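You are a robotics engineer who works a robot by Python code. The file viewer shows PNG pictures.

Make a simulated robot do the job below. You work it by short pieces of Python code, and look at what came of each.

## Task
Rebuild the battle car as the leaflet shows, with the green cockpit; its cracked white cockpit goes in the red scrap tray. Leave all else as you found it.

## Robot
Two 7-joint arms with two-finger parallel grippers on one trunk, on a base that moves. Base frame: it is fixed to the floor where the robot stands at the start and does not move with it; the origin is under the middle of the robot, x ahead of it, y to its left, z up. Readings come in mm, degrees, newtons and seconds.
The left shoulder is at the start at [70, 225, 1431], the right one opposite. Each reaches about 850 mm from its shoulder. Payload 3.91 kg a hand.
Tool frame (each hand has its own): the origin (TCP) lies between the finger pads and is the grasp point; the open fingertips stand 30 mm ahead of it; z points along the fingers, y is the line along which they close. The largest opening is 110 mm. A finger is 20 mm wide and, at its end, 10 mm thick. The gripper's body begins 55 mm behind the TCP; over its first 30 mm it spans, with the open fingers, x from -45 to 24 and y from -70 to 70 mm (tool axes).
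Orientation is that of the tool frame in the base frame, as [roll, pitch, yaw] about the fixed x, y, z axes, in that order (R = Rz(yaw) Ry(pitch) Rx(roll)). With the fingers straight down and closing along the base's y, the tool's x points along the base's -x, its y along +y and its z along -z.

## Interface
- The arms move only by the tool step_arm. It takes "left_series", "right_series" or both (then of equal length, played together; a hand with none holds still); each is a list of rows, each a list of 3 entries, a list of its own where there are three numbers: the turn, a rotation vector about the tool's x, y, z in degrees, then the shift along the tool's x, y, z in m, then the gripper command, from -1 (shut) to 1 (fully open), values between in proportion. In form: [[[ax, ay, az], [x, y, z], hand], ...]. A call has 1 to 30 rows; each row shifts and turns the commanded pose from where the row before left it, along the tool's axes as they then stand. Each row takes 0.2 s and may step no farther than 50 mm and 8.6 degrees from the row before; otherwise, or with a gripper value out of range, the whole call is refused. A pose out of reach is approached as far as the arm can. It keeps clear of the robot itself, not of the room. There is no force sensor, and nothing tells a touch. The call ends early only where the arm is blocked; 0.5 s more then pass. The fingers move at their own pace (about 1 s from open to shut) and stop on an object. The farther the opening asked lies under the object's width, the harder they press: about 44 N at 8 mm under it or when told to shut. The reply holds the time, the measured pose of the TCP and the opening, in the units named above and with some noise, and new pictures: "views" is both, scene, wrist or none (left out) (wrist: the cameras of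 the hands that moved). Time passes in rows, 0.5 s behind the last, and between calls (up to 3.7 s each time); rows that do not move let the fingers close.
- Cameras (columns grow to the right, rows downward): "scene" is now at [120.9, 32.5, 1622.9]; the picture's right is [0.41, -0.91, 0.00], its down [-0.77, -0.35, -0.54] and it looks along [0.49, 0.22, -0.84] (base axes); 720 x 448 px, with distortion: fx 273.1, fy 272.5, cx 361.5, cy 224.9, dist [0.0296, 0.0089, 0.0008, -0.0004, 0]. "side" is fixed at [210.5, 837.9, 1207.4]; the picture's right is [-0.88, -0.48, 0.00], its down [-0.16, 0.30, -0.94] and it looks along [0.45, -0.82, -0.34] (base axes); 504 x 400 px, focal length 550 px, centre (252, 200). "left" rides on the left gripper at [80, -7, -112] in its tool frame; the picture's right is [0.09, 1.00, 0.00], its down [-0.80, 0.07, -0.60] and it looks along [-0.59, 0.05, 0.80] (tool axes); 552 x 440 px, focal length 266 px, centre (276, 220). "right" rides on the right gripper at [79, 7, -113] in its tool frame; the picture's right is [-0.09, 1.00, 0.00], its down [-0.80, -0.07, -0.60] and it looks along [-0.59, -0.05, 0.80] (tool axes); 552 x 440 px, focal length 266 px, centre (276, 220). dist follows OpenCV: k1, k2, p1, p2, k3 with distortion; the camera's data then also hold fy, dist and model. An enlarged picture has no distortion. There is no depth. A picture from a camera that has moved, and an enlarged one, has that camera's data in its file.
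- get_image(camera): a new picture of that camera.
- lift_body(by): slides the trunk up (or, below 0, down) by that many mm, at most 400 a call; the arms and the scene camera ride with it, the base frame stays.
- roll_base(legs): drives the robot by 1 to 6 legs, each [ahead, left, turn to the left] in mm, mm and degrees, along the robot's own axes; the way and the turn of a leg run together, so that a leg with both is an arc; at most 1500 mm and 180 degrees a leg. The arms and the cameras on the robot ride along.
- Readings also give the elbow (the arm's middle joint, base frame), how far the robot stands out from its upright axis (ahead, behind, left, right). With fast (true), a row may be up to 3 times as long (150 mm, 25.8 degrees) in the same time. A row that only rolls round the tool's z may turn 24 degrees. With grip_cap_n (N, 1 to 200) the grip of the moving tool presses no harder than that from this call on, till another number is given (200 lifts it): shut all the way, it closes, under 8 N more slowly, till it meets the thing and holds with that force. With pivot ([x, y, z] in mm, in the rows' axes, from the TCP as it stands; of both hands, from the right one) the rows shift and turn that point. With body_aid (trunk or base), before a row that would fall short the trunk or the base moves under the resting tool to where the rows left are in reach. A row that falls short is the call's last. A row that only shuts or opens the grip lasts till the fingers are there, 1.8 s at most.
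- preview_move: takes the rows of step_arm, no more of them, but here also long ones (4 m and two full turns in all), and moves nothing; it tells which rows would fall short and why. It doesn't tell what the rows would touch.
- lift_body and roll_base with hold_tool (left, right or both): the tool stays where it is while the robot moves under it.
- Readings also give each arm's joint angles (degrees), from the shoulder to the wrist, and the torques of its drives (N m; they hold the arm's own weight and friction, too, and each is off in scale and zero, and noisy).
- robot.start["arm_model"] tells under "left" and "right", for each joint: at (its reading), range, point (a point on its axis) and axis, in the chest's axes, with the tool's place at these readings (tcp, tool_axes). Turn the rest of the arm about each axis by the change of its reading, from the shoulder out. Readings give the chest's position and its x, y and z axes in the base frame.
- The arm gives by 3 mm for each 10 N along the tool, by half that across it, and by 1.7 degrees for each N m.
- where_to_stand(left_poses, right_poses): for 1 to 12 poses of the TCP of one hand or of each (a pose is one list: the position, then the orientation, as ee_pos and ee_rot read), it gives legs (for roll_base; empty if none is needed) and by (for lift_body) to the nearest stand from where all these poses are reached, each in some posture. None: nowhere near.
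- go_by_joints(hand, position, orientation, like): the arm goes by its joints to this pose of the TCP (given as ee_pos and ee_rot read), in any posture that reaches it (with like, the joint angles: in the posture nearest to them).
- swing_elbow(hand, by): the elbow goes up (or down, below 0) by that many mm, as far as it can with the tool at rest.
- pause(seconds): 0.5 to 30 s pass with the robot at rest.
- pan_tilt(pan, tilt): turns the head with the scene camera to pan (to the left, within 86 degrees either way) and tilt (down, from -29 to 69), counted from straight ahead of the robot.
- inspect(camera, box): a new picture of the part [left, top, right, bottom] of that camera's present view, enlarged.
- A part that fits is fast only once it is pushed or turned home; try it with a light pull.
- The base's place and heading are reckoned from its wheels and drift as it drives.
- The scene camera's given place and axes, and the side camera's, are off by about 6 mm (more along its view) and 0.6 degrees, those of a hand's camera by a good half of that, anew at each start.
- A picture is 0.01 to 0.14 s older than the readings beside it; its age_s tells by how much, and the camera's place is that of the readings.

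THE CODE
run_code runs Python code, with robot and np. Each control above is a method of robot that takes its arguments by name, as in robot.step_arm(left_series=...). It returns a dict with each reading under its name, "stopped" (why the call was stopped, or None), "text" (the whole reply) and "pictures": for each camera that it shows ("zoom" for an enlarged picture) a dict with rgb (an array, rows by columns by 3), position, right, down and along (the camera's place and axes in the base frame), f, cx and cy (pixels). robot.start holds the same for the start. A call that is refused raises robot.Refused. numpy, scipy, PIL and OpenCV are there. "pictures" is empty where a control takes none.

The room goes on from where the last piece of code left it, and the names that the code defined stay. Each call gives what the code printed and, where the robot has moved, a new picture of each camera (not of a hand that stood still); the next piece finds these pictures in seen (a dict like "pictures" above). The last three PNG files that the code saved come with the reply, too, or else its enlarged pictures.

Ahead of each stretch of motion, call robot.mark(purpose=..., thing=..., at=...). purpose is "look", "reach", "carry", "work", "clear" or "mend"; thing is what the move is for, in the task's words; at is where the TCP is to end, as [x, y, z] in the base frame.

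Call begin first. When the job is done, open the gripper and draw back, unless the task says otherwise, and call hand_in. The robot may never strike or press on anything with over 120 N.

Request:
begin()

```text
The code runs in /workdir/runs/start0.
t: 0.0
left_ee_pos: [392.3, 360.2, 1060.9]
left_ee_rot: [-179.9, 0.0, -179.9]
left_width: 109.9
left_joint angles: [41.6, 72.8, -53.8, 107.9, -83.5, -15.6, 119.8]
left_joint torques: [9.92, 7.14, 7.1, 2.05, 0.06, 0.12, 0.03]
left_elbow: [149.1, 506.5, 1362.8]
right_ee_pos: [371.0, -58.1, 1058.6]
right_ee_rot: [-179.8, 0.0, 179.9]
right_width: 110.0
right_joint angles: [-3.1, 2.1, -29.3, 116.4, 0.8, -112.5, 28.6]
right_joint torques: [6.54, -3.85, 0.11, 7.41, -0.05, 0.01, 0.03]
right_elbow: [73.0, -224.7, 1130.4]
trunk travel left (down, up): [-926.0, 14.0]
robot x, y, heading: [0.9, -1.6, -0.3]
stands out: [458.0, 265.0, 582.0, 294.0]
chest position: [4.4, 1.9, 1430.2]
chest axes: [[1.0, 0.0, -0.0028], [0.0, 1.0, -0.0017], [0.0028, 0.0017, 1.0]]
head pan, tilt: [24.2, 57.3]
at 0 s; pictures: scene, right, left, side
```

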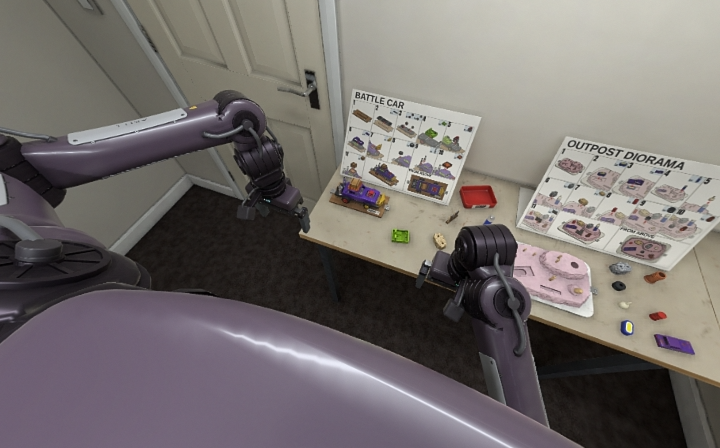

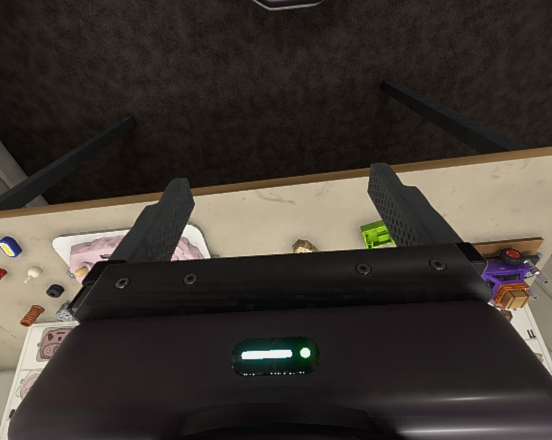

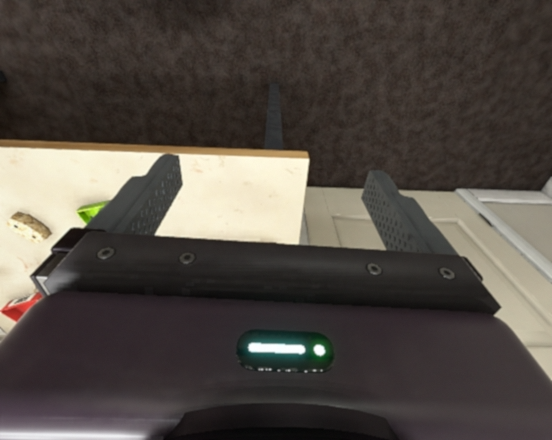

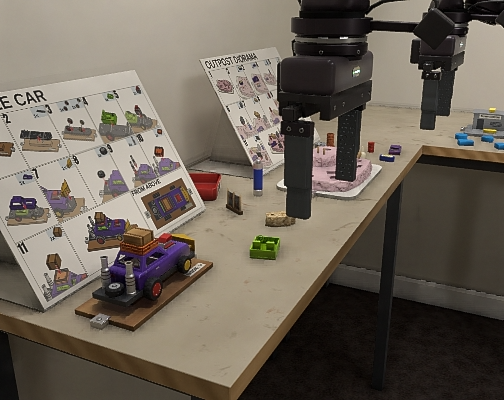

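```python
from PIL import Image
import json
print(robot.start.keys())
print({k:v for k,v in robot.start.items() if k not in('pictures','text')})
def sv(r,name,key='zoom'):
    Image.fromarray(np.array(r['pictures'][key]['rgb']).astype(np.uint8)).save(name)
r=robot.inspect(camera='scene',box=[335,80,485,210]); sv(r,'a.png'); print(r['pictures']['zoom']['rgb'].shape, r['text'])
r=robot.inspect(camera='side',box=[0,60,210,320]); sv(r,'b.png')
r=robot.inspect(camera='side',box=[70,210,220,340]); sv(r,'c.png')
```

```text
dict_keys(['stopped', 'text', 't', 'left_ee_pos', 'left_ee_rot', 'left_width', 'left_joint angles', 'left_joint torques', 'left_elbow', 'right_ee_pos', 'right_ee_rot', 'right_width', 'right_joint angles', 'right_joint torques', 'right_elbow', 'trunk travel left (down, up)', 'robot x, y, heading', 'stands out', 'chest position', 'chest axes', 'head pan, tilt', 'pictures', 'arm_model'])
{'stopped': None, 't': 0.0, 'left_ee_pos': [392.3, 360.2, 1060.9], 'left_ee_rot': [-179.9, 0.0, -179.9], 'left_width': 109.9, 'left_joint angles': [41.6, 72.8, -53.8, 107.9, -83.5, -15.6, 119.8], 'left_joint torques': [9.92, 7.14, 7.1, 2.05, 0.06, 0.12, 0.03], 'left_elbow': [149.1, 506.5, 1362.8], 'right_ee_pos': [371.0, -58.1, 1058.6], 'right_ee_rot': [-179.8, 0.0, 179.9], 'right_width': 110.0, 'right_joint angles': [-3.1, 2.1, -29.3, 116.4, 0.8, -112.5, 28.6], 'right_joint torques': [6.54, -3.85, 0.11, 7.41, -0.05, 0.01, 0.03], 'right_elbow': [73.0, -224.7, 1130.4], 'trunk travel left (down, up)': [-926.0, 14.0], 'robot x, y, heading': [0.9, -1.6, -0.3], 'stands out': [458.0, 265.0, 582.0, 294.0], 'chest position': [4.4, 1.9, 1430.2], 'chest axes': [[1.0, 0.0, -0.0028], [0.0, 1.0, -0.0017], [0.0028, 0.0017, 1.0]], 'head pan, tilt': [24.2, 57.3], 'arm_model': {'left': {'at':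 [41.59, 72.8, -53.76, 107.89, -83.55, -15.56, 119.83], 'range': [[-66.0, 170.0], [-23.0, 147.0], [-147.0, 147.0], [2.0, 144.0], [-84.0, 84.0], [-115.0, 115.0], [-172.0, 172.0]], 'point': [[66.0, 152.6, 0.6], [66.0, 222.6, 0.8], [83.7, 308.6, -19.0], [144.2, 504.5, -68.6], [395.3, 373.0, -104.0], [385.6, 355.7, -176.3], [385.9, 355.8, -231.3]], 'axis': [[0.0, -1.0, -0.0017], [0.7461, -0.0011, 0.6658], [-0.1969, -0.9557, 0.219], [-0.2258, -0.1732, -0.9587], [-0.4804, -0.8363, 0.2642], [-0.8675, 0.4975, -0.0028], [-0.0045, -0.0022, 1.0]], 'slides': [False, False, False, False, False, False, False], 'tcp': [386.5, 356.1, -366.3], 'tool_axes': [[-1.0, 0.0, -0.0045], [-0.0001, 1.0, 0.0022], [0.0045, 0.0022, -1.0]]}, 'right': {'at': [-3.11, 2.11, -29.3, 116.36, 0.79, -112.5, 28.64], 'range': [[-66.0, 170.0], [-23.0, 147.0], [-147.0, 147.0], [2.0, 144.0], [-84.0, 84.0], [-115.0, 115.0], [-172.0, 172.0]], 'point': [[66.0, -157.4, 0.1], [66.0, -227.4, 0.0], [61.4, -230.6, -89.8], [68.0, -228.2, -300.7], [303.5, -95.1, -208.7], [364.1, -61.9, -179.6], [364.4, -61.8, -234.6]], 'axis': [[0.0, -1.0, -0.0017], [-0.9987, -0.0001, 0.0515], [-0.0515, -0.0352, -0.9981], [0.4904, -0.8715, 0.0054], [0.3401, 0.1857, -0.9219], [0.4793, -0.8777, 0.0001], [0.0046, 0.0024, -1.0]], 'slides': [False, False, False, False, False, False, False], 'tcp': [365.0, -61.5, -369.6], 'tool_axes': [[-1.0, 0.0, -0.0046], [0.0, 1.0, 0.0024], [0.0046, 0.0024, -1.0]]}}}
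(450, 720, 3) 3.48 times; it has an f, cx and cy of its own
at 0 s; pictures: a.png, b.png, c.png
```

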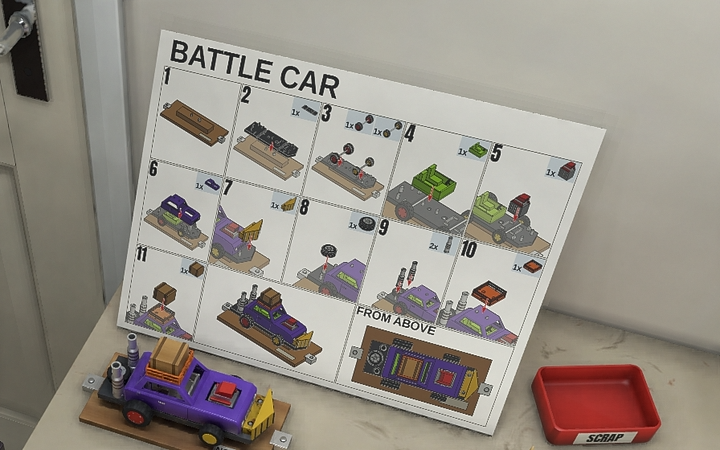

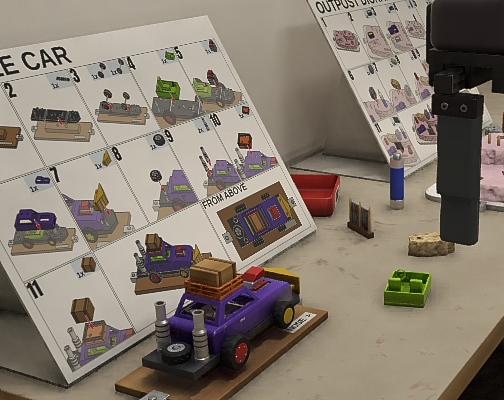

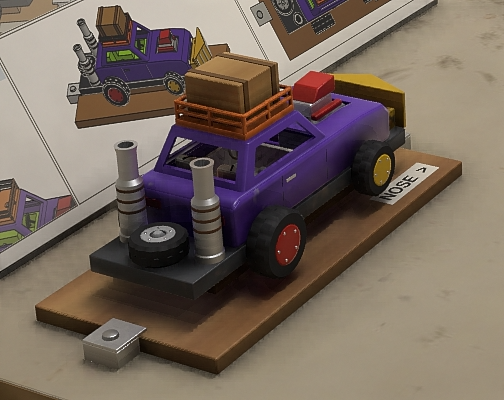

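```python
def zoom(cam,box,name,scale=1.0):
    r=robot.inspect(camera=cam,box=box)
    p=r['pictures']['zoom']
    im=Image.fromarray(np.array(p['rgb']).astype(np.uint8))
    if scale!=1: im=im.resize((int(im.width*scale),int(im.height*scale)),Image.LANCZOS)
    im.save(name)
    return p
p=zoom('scene',[345,100,425,150],'a.png',2)
p=zoom('scene',[405,110,485,160],'b.png',2)
p=zoom('scene',[335,135,415,185],'c.png',2)
```

```text
at 0 s; pictures: a.png, b.png, c.png
```

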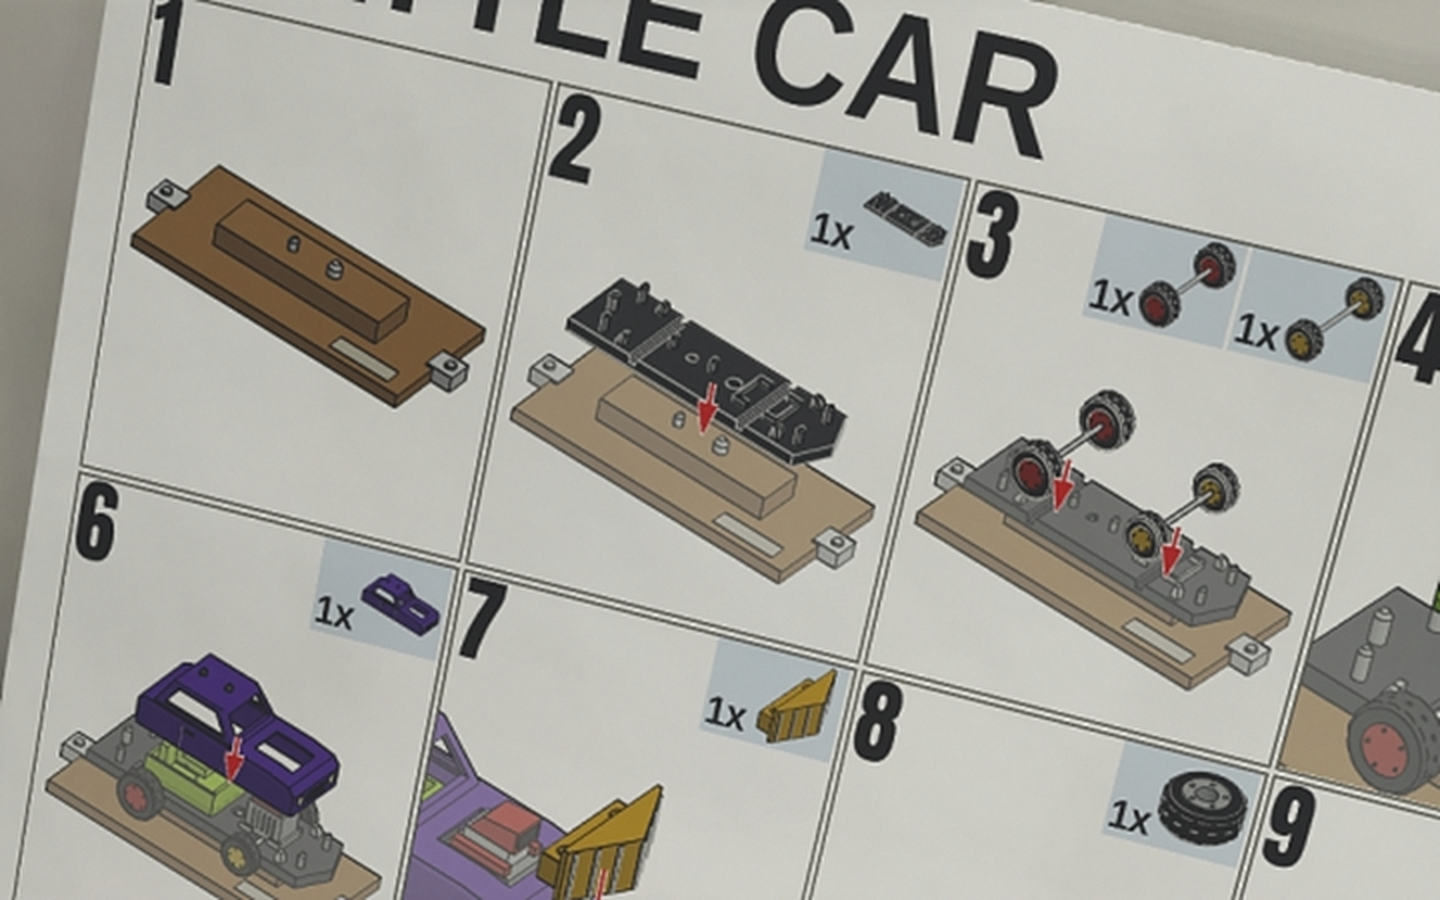

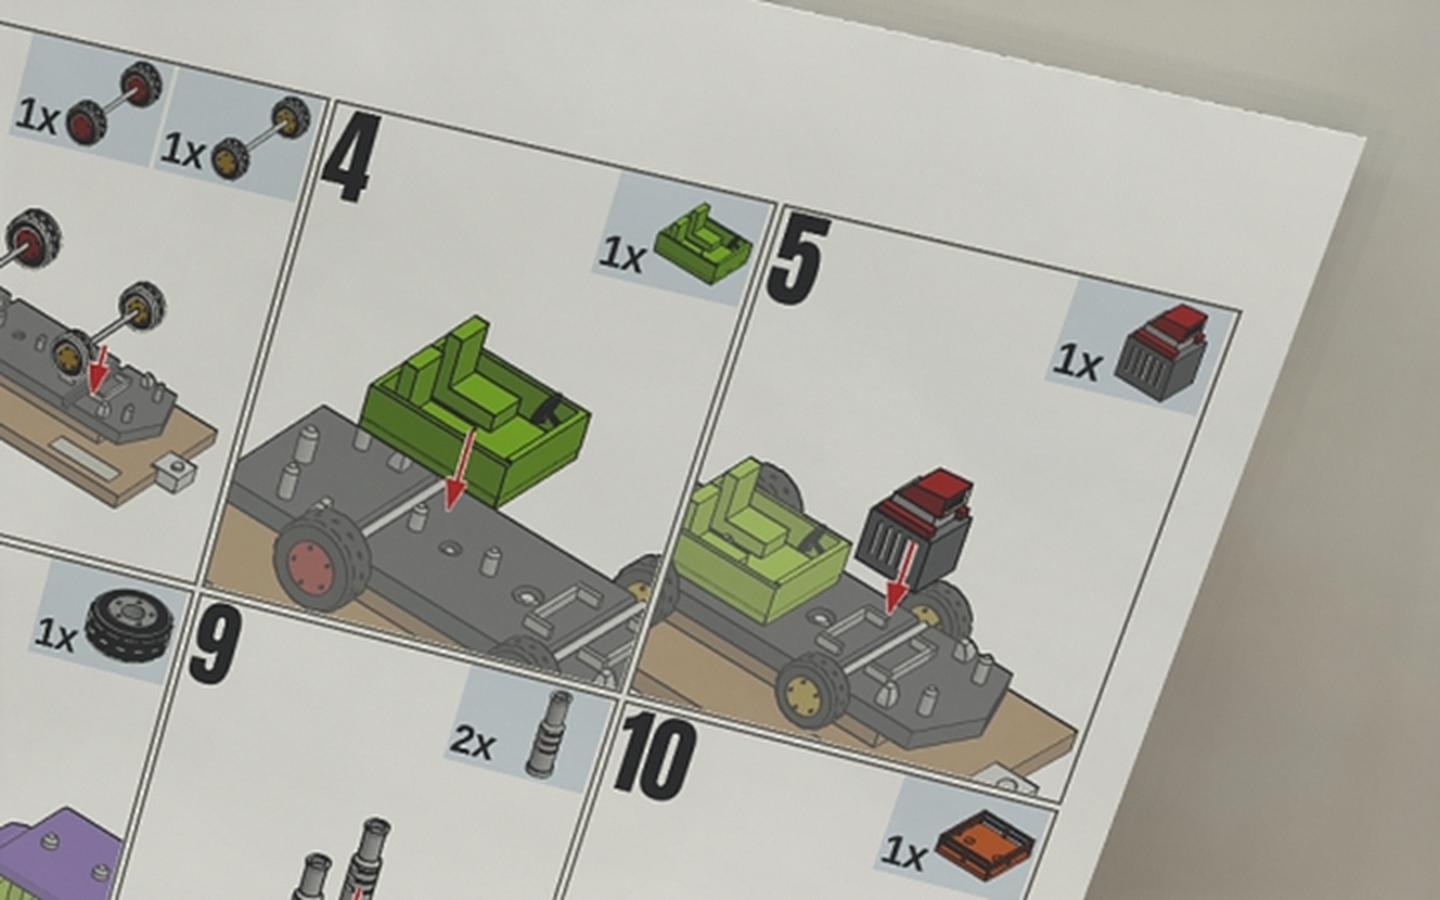

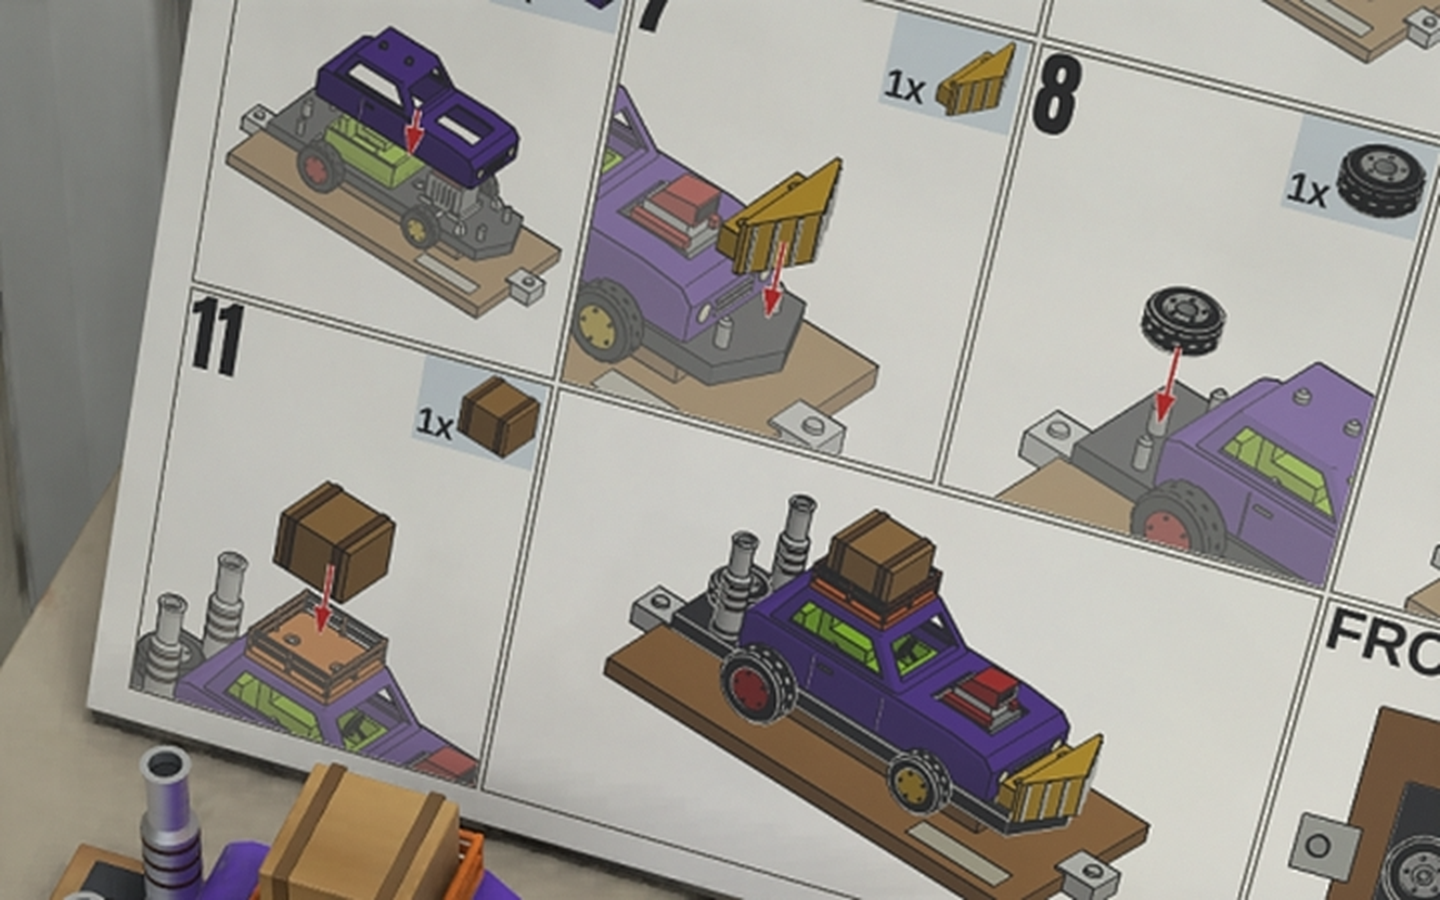

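```python
p=zoom('scene',[395,140,475,205],'a.png',2)
p=zoom('scene',[320,165,410,225],'b.png',2)
p=zoom('scene',[370,205,470,260],'c.png',2)
```

```text
at 0 s; pictures: a.png, b.png, c.png
```

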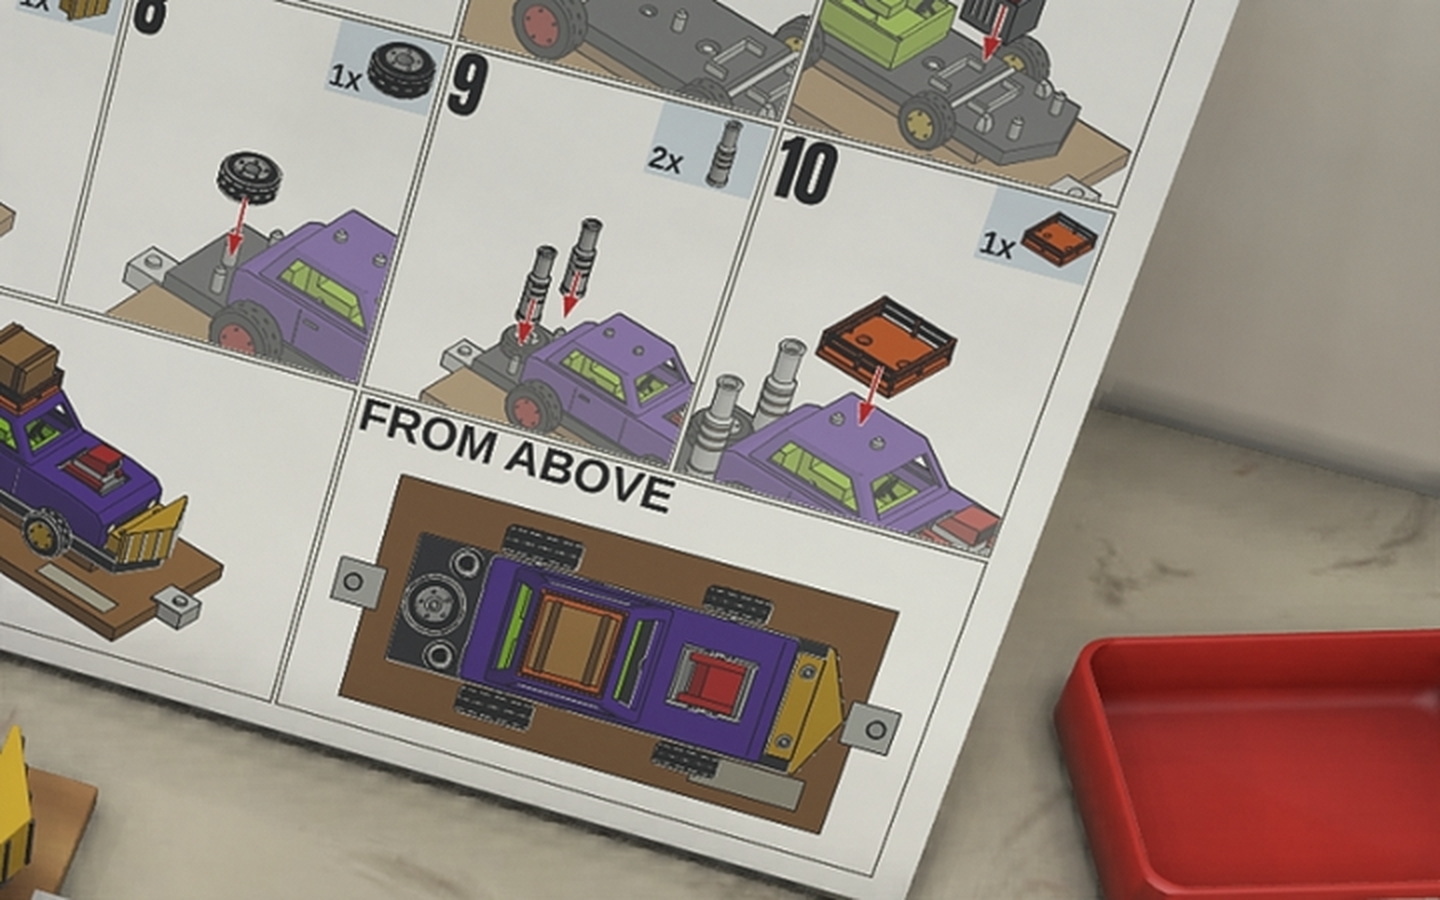

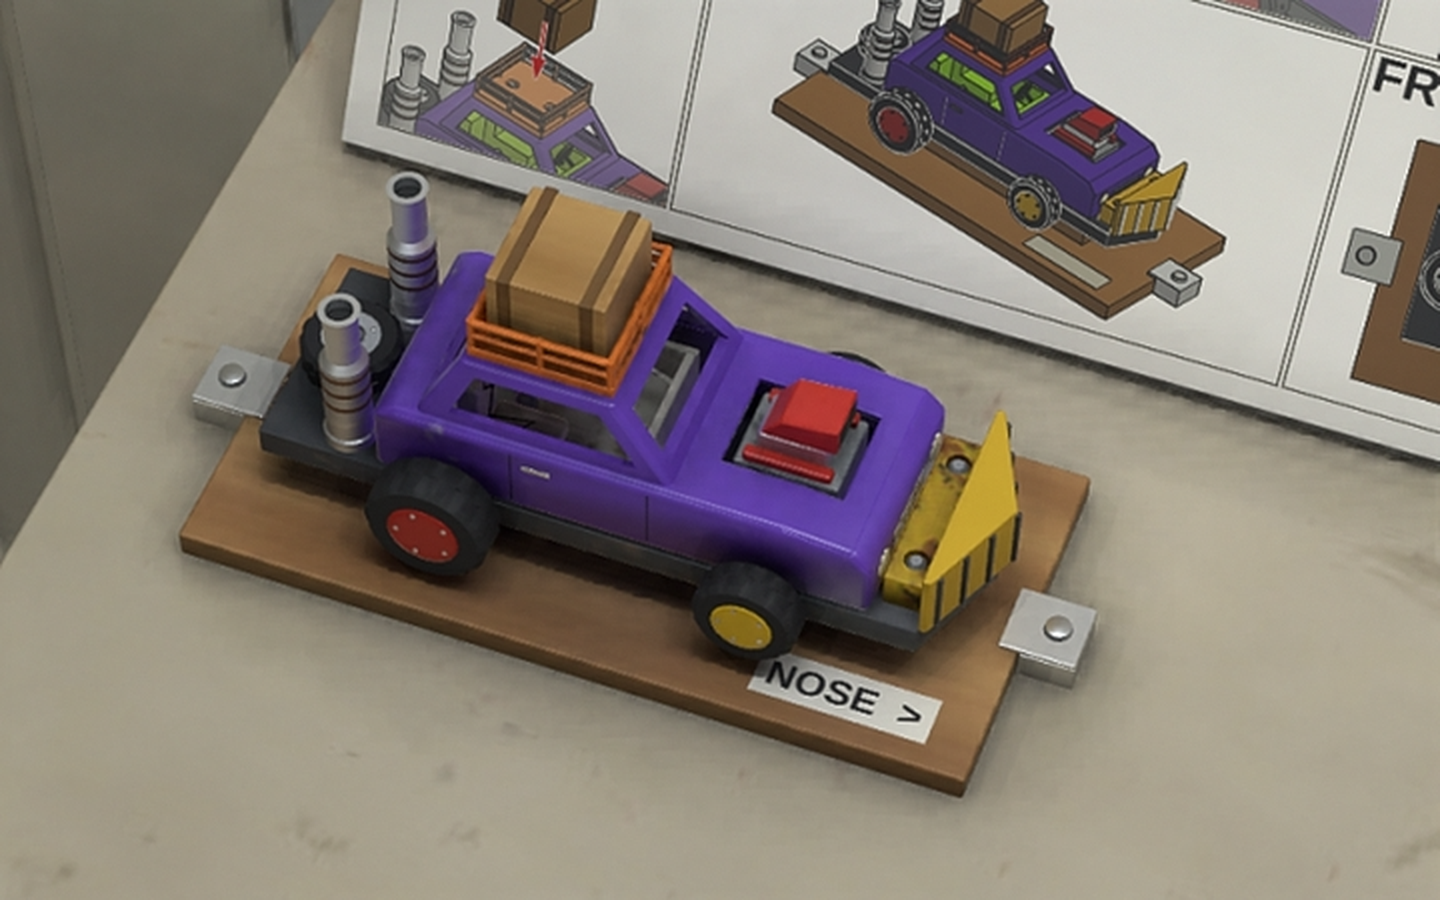

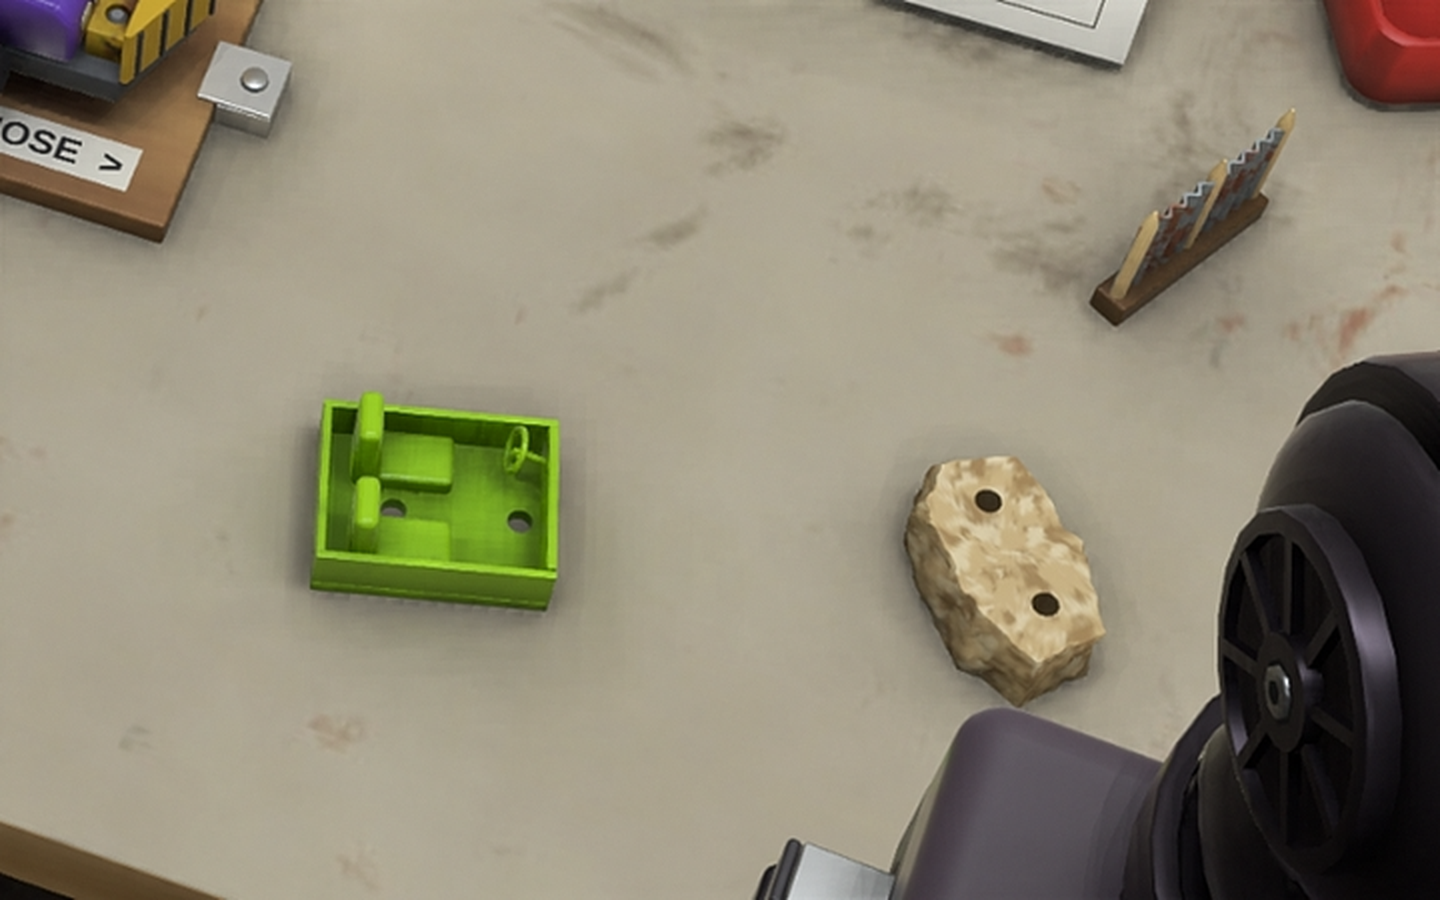

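```python
Z={}
def zoom(cam,box,name,scale=2.0):
    r=robot.inspect(camera=cam,box=box)
    p=r['pictures']['zoom']
    im=Image.fromarray(np.array(p['rgb']).astype(np.uint8))
    if scale!=1: im=im.resize((int(im.width*scale),int(im.height*scale)),Image.LANCZOS)
    im.save(name+'.png')
    p=dict(p); p['scale']=scale
    Z[name]=p
    print(name,{k:(np.round(v,3).tolist() if not isinstance(v,str) else v) for k,v in p.items() if k!='rgb'},p['rgb'].shape)
    return p
p=zoom('scene',[325,170,397,220],'s1',2)
p=zoom('side',[72,215,222,335],'d1',3)
p=zoom('side',[105,220,189,287],'d2',3)
```

```text
s1 {'position': [120.9, 32.5, 1622.9], 'right': [0.41, -0.912, 0.0], 'down': [-0.77, -0.346, -0.537], 'along': [0.49, 0.22, -0.844], 'f': 2453.0, 'cx': 364.2, 'cy': 493.9, 'age_s': 0.043, 'scale': 2} (450, 720, 3)
d1 {'position': [210.5, 837.9, 1207.4], 'right': [-0.877, -0.481, 0.0], 'down': [-0.163, 0.297, -0.941], 'along': [0.453, -0.825, -0.339], 'f': 1831.7, 'cx': 602.0, 'cy': -50.0, 'age_s': 0.082, 'scale': 3} (400, 504, 3)
d2 {'position': [210.5, 837.9, 1207.4], 'right': [-0.877, -0.481, 0.0], 'down': [-0.163, 0.297, -0.941], 'along': [0.453, -0.825, -0.339], 'f': 3280.6, 'cx': 878.9, 'cy': -119.4, 'age_s': 0.082, 'scale': 3} (400, 504, 3)
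at 0 s; pictures: s1.png, d1.png, d2.png
```

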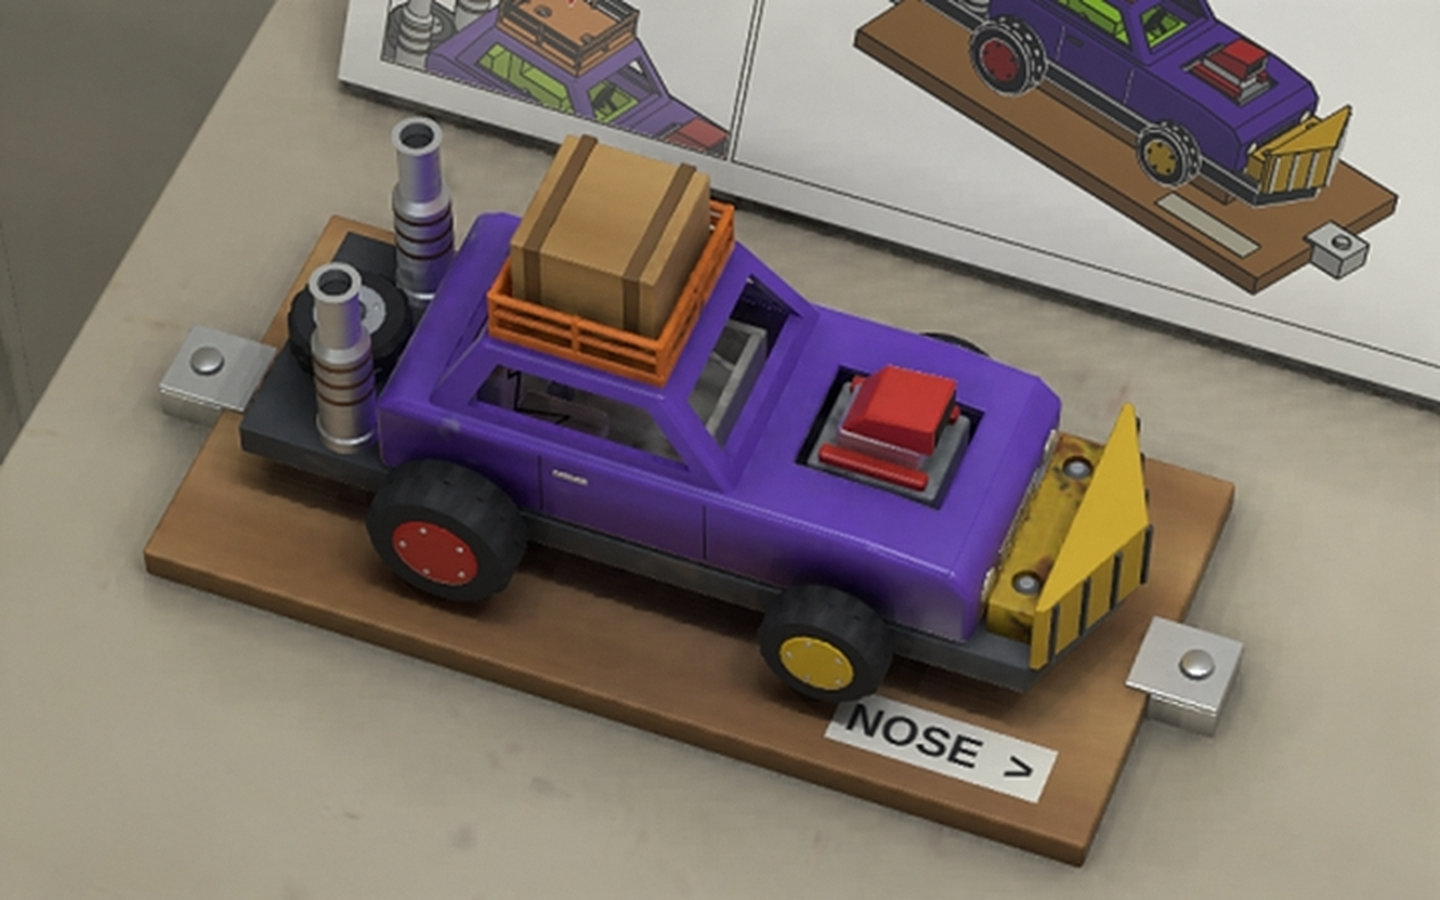

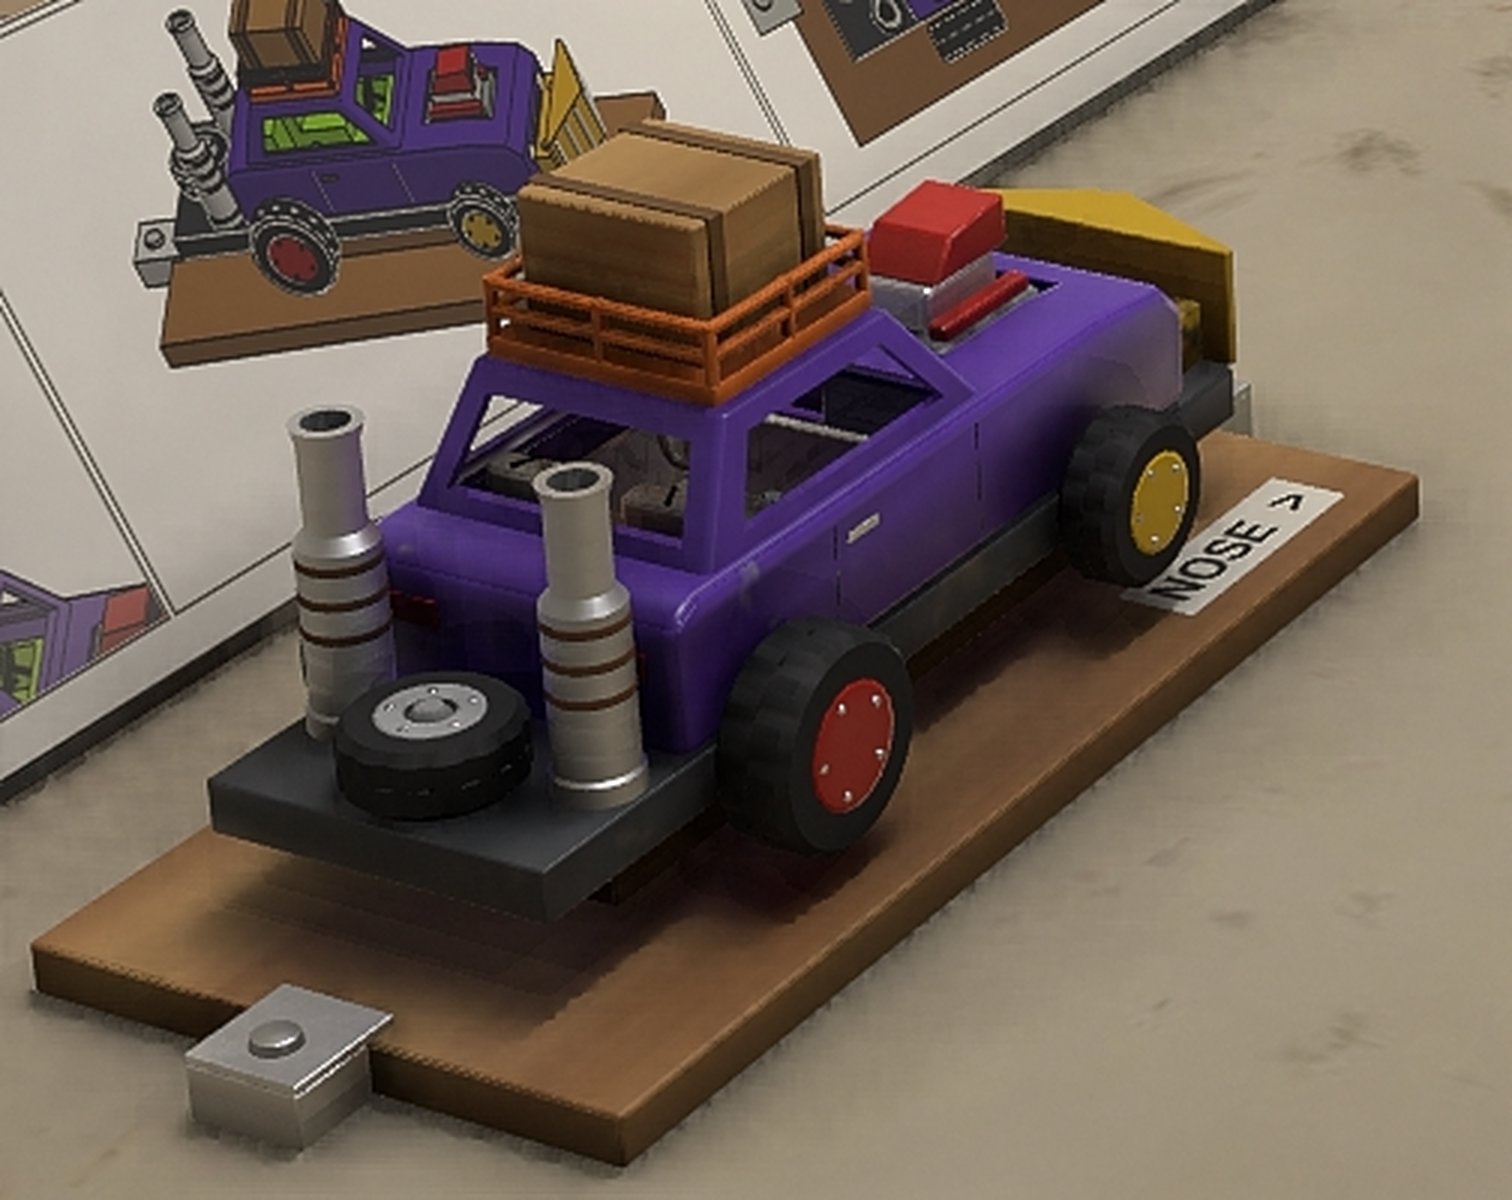

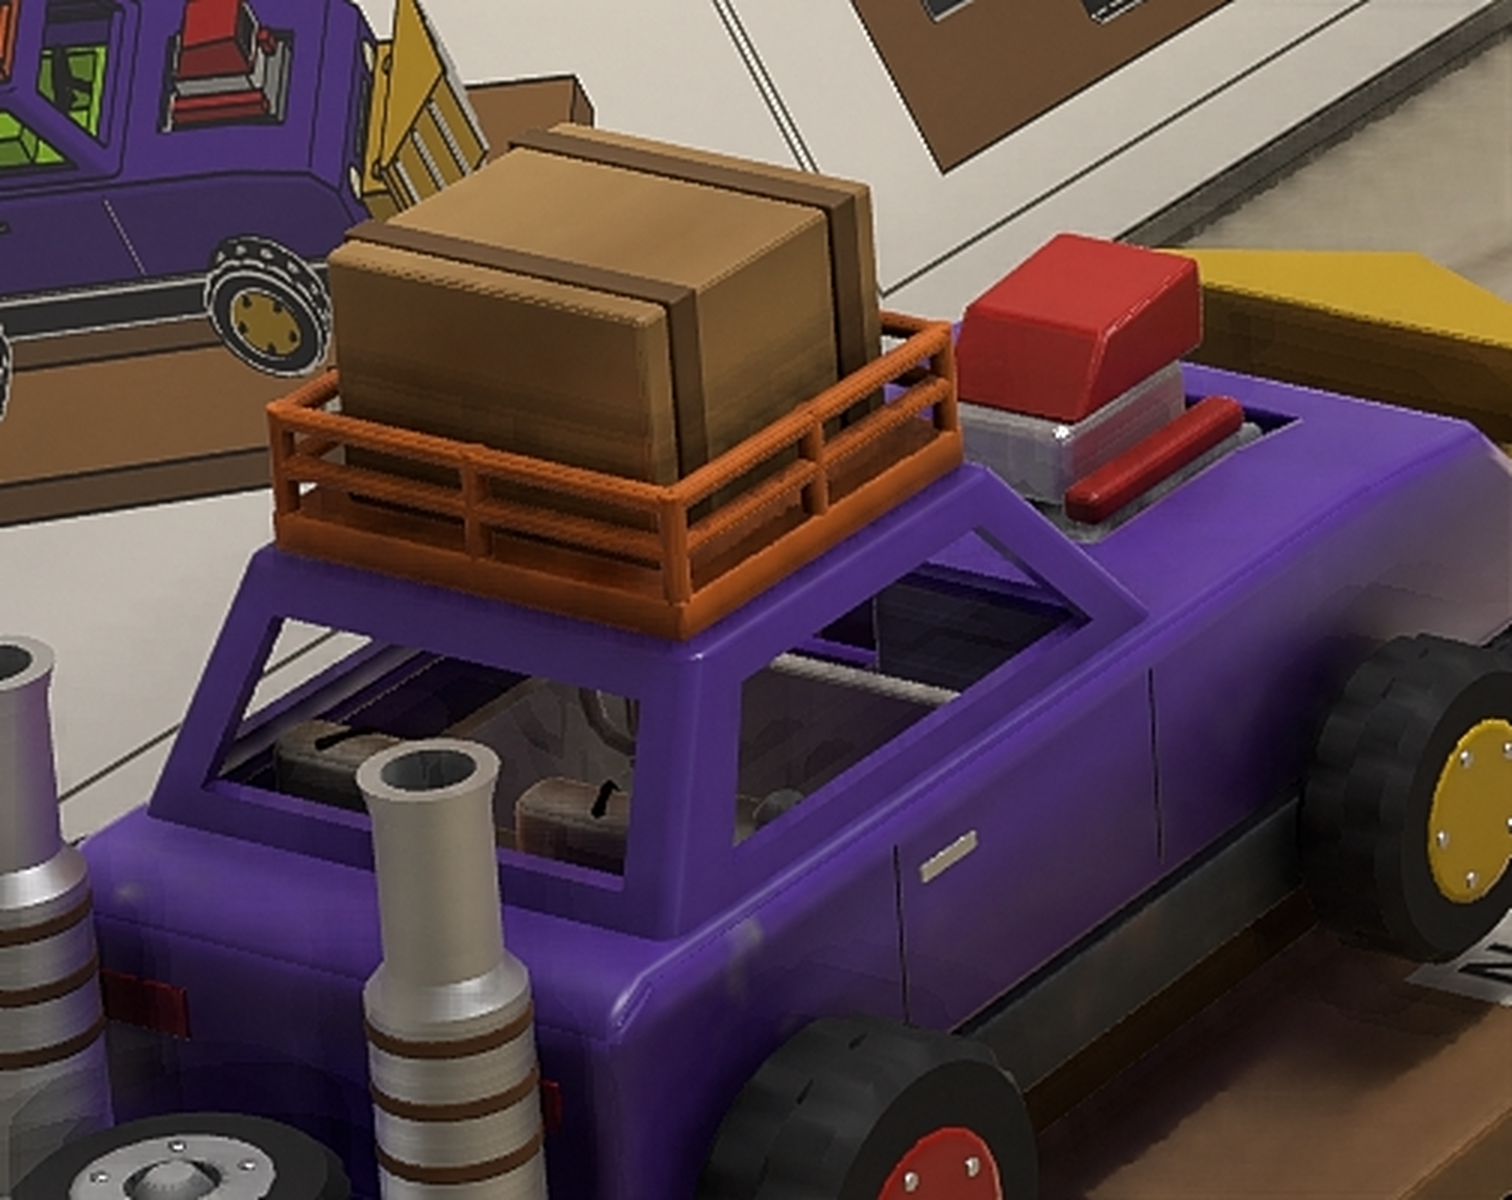

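```python
def ray(p,uv):
    if isinstance(p,str): p=Z[p]
    s=p.get('scale',1)
    u=(uv[0]+0.5)/s-0.5; v=(uv[1]+0.5)/s-0.5
    d=np.array(p['along'])+np.array(p['right'])*(u-p['cx'])/p['f']+np.array(p['down'])*(v-p['cy'])/p['f']
    return np.array(p['position'],float), d/np.linalg.norm(d)
def tri(*obs):
    A=np.zeros((3,3));b=np.zeros(3);R=[]
    for p,uv in obs:
        o,d=ray(p,uv);M=np.eye(3)-np.outer(d,d);A+=M;b+=M@o;R.append((o,M))
    x=np.linalg.solve(A,b)
    return x,[np.linalg.norm(M@(x-o)) for o,M in R]
def onz(p,uv,z):
    o,d=ray(p,uv);return o+d*(z-o[2])/d[2]
def proj(p,X):
    if isinstance(p,str): p=Z[p]
    s=p.get('scale',1)
    q=np.array(X,float)-np.array(p['position'])
    w=q@np.array(p['along'])
    return np.array([(p['cx']+p['f']*(q@np.array(p['right']))/w+0.5)*s-0.5,(p['cy']+p['f']*(q@np.array(p['down']))/w+0.5)*s-0.5])
np.set_printoptions(precision=1,suppress=True)
C={'plate_rn':((146,551),(624,1117)),'plate_rf':((333,216),(33,945)),'plate_fn':((1083,848),(1418,473)),
'plate_rn_b':((147,572),(626,1165)),'plate_fn_b':((1081,865),(1418,517)),
'exh_n':((335,283),(572,481)),'exh_f':((416,136),(325,421)),'screw_r':((207,359),(276,1036)),
'hub_r':((434,553),(853,746)),'hub_f':((816,664),(1160,502)),'rack_rn':((491,292),(712,326)),'rack_fn':((664,346),(863,231)),
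'crate_rn':((512,241),(697,226)),'crate_fn':((656,285),(818,154)),'crate_rf':((567,136),(520,190)),'crate_ff':((709,174),(648,120)),
'ch_rn':((241,425),(546,875)),'ch_rf':((348,234),(209,779)),'ram_n':((1037,612),(1230,251)),'ram_tip':((1150,526),(1130,191)),
'door_rb':((542,512),(838,618)),'door_fb':((706,558),(981,530)),'door_ft':((705,506),(975,424)),'rackb_rn':((490,335),(716,405)),'rackb_fn':((661,386),(871,303))}
P0={}
for k,(a,b) in C.items():
    x,e=tri(('s1',a),('d1',b));P0[k]=x;print(k,x,np.round(e,1))
```

```text
plate_rn [627.7 390.  827. ] [2.8 2.8]
plate_rf [723.6 395.4 826.8] [2.9 2.9]
plate_fn [638.5 189.  826.5] [2.7 2.7]
plate_rn_b [627.5 390.5 820.2] [2.6 2.6]
plate_fn_b [639.  189.2 819.1] [3.1 3.1]
exh_n [657.9 357.  893.6] [2.7 2.7]
exh_f [698.  359.1 893.9] [2.8 2.8]
screw_r [675.5 400.4 830. ] [2.8 2.8]
hub_r [638.2 328.8 846.7] [2.7 2.7]
hub_f [644.4 248.9 846.4] [2.7 2.7]
rack_rn [661.2 324.8 902.1] [3.2 3.2]
rack_fn [663.4 289.5 901.5] [2.9 2.9]
crate_rn [665.1 321.6 914.4] [3. 3.]
crate_fn [667.5 292.8 913.4] [2.8 2.8]
crate_rf [693.7 323.6 914.3] [2.8 2.8]
crate_ff [696.1 294.8 913.7] [3.1 3.1]
ch_rn [649.4 377.4 849. ] [3. 3.]
ch_rf [703.7 380.3 849.3] [2.6 2.6]
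ram_n [658.4 209.2 868. ] [2.7 2.7]
ram_tip [686.1 196.9 867.9] [3.2 3.2]
door_rb [652.7 311.6 853.5] [1.7 1.7]
door_fb [655.3 277.4 851.9] [2.8 2.8]
door_ft [655.2 277.4 868.7] [2.8 2.8]
rackb_rn [660.7 325.3 890.5] [2.8 2.8]
rackb_fn [662.4 289.8 890.8] [2.8 2.8]
at 0 s; pictures: none, as the robot has not moved
```

```python
p=zoom('scene',[365,214,437,259],'s2',2)
p=zoom('side',[222,205,306,272],'d3',3)
p=zoom('scene',[430,170,526,230],'s3',2)
```

```text
s2 {'position': [120.9, 32.5, 1622.9], 'right': [0.41, -0.912, 0.0], 'down': [-0.77, -0.346, -0.537], 'along': [0.49, 0.22, -0.844], 'f': 2728.0, 'cx': -33.8, 'cy': 108.6, 'age_s': 0.043, 'scale': 2} (450, 720, 3)
d3 {'position': [210.5, 837.9, 1207.4], 'right': [-0.877, -0.481, 0.0], 'down': [-0.163, 0.297, -0.941], 'along': [0.453, -0.825, -0.339], 'f': 3280.6, 'cx': 180.4, 'cy': -29.9, 'age_s': 0.082, 'scale': 3} (400, 504, 3)
s3 {'position': [120.9, 32.5, 1622.9], 'right': [0.41, -0.912, 0.0], 'down': [-0.77, -0.346, -0.537], 'along': [0.49, 0.22, -0.844], 'f': 2049.6, 'cx': -506.9, 'cy': 412.0, 'age_s': 0.043, 'scale': 2} (450, 720, 3)
at 0 s; pictures: s2.png, d3.png, s3.png
```

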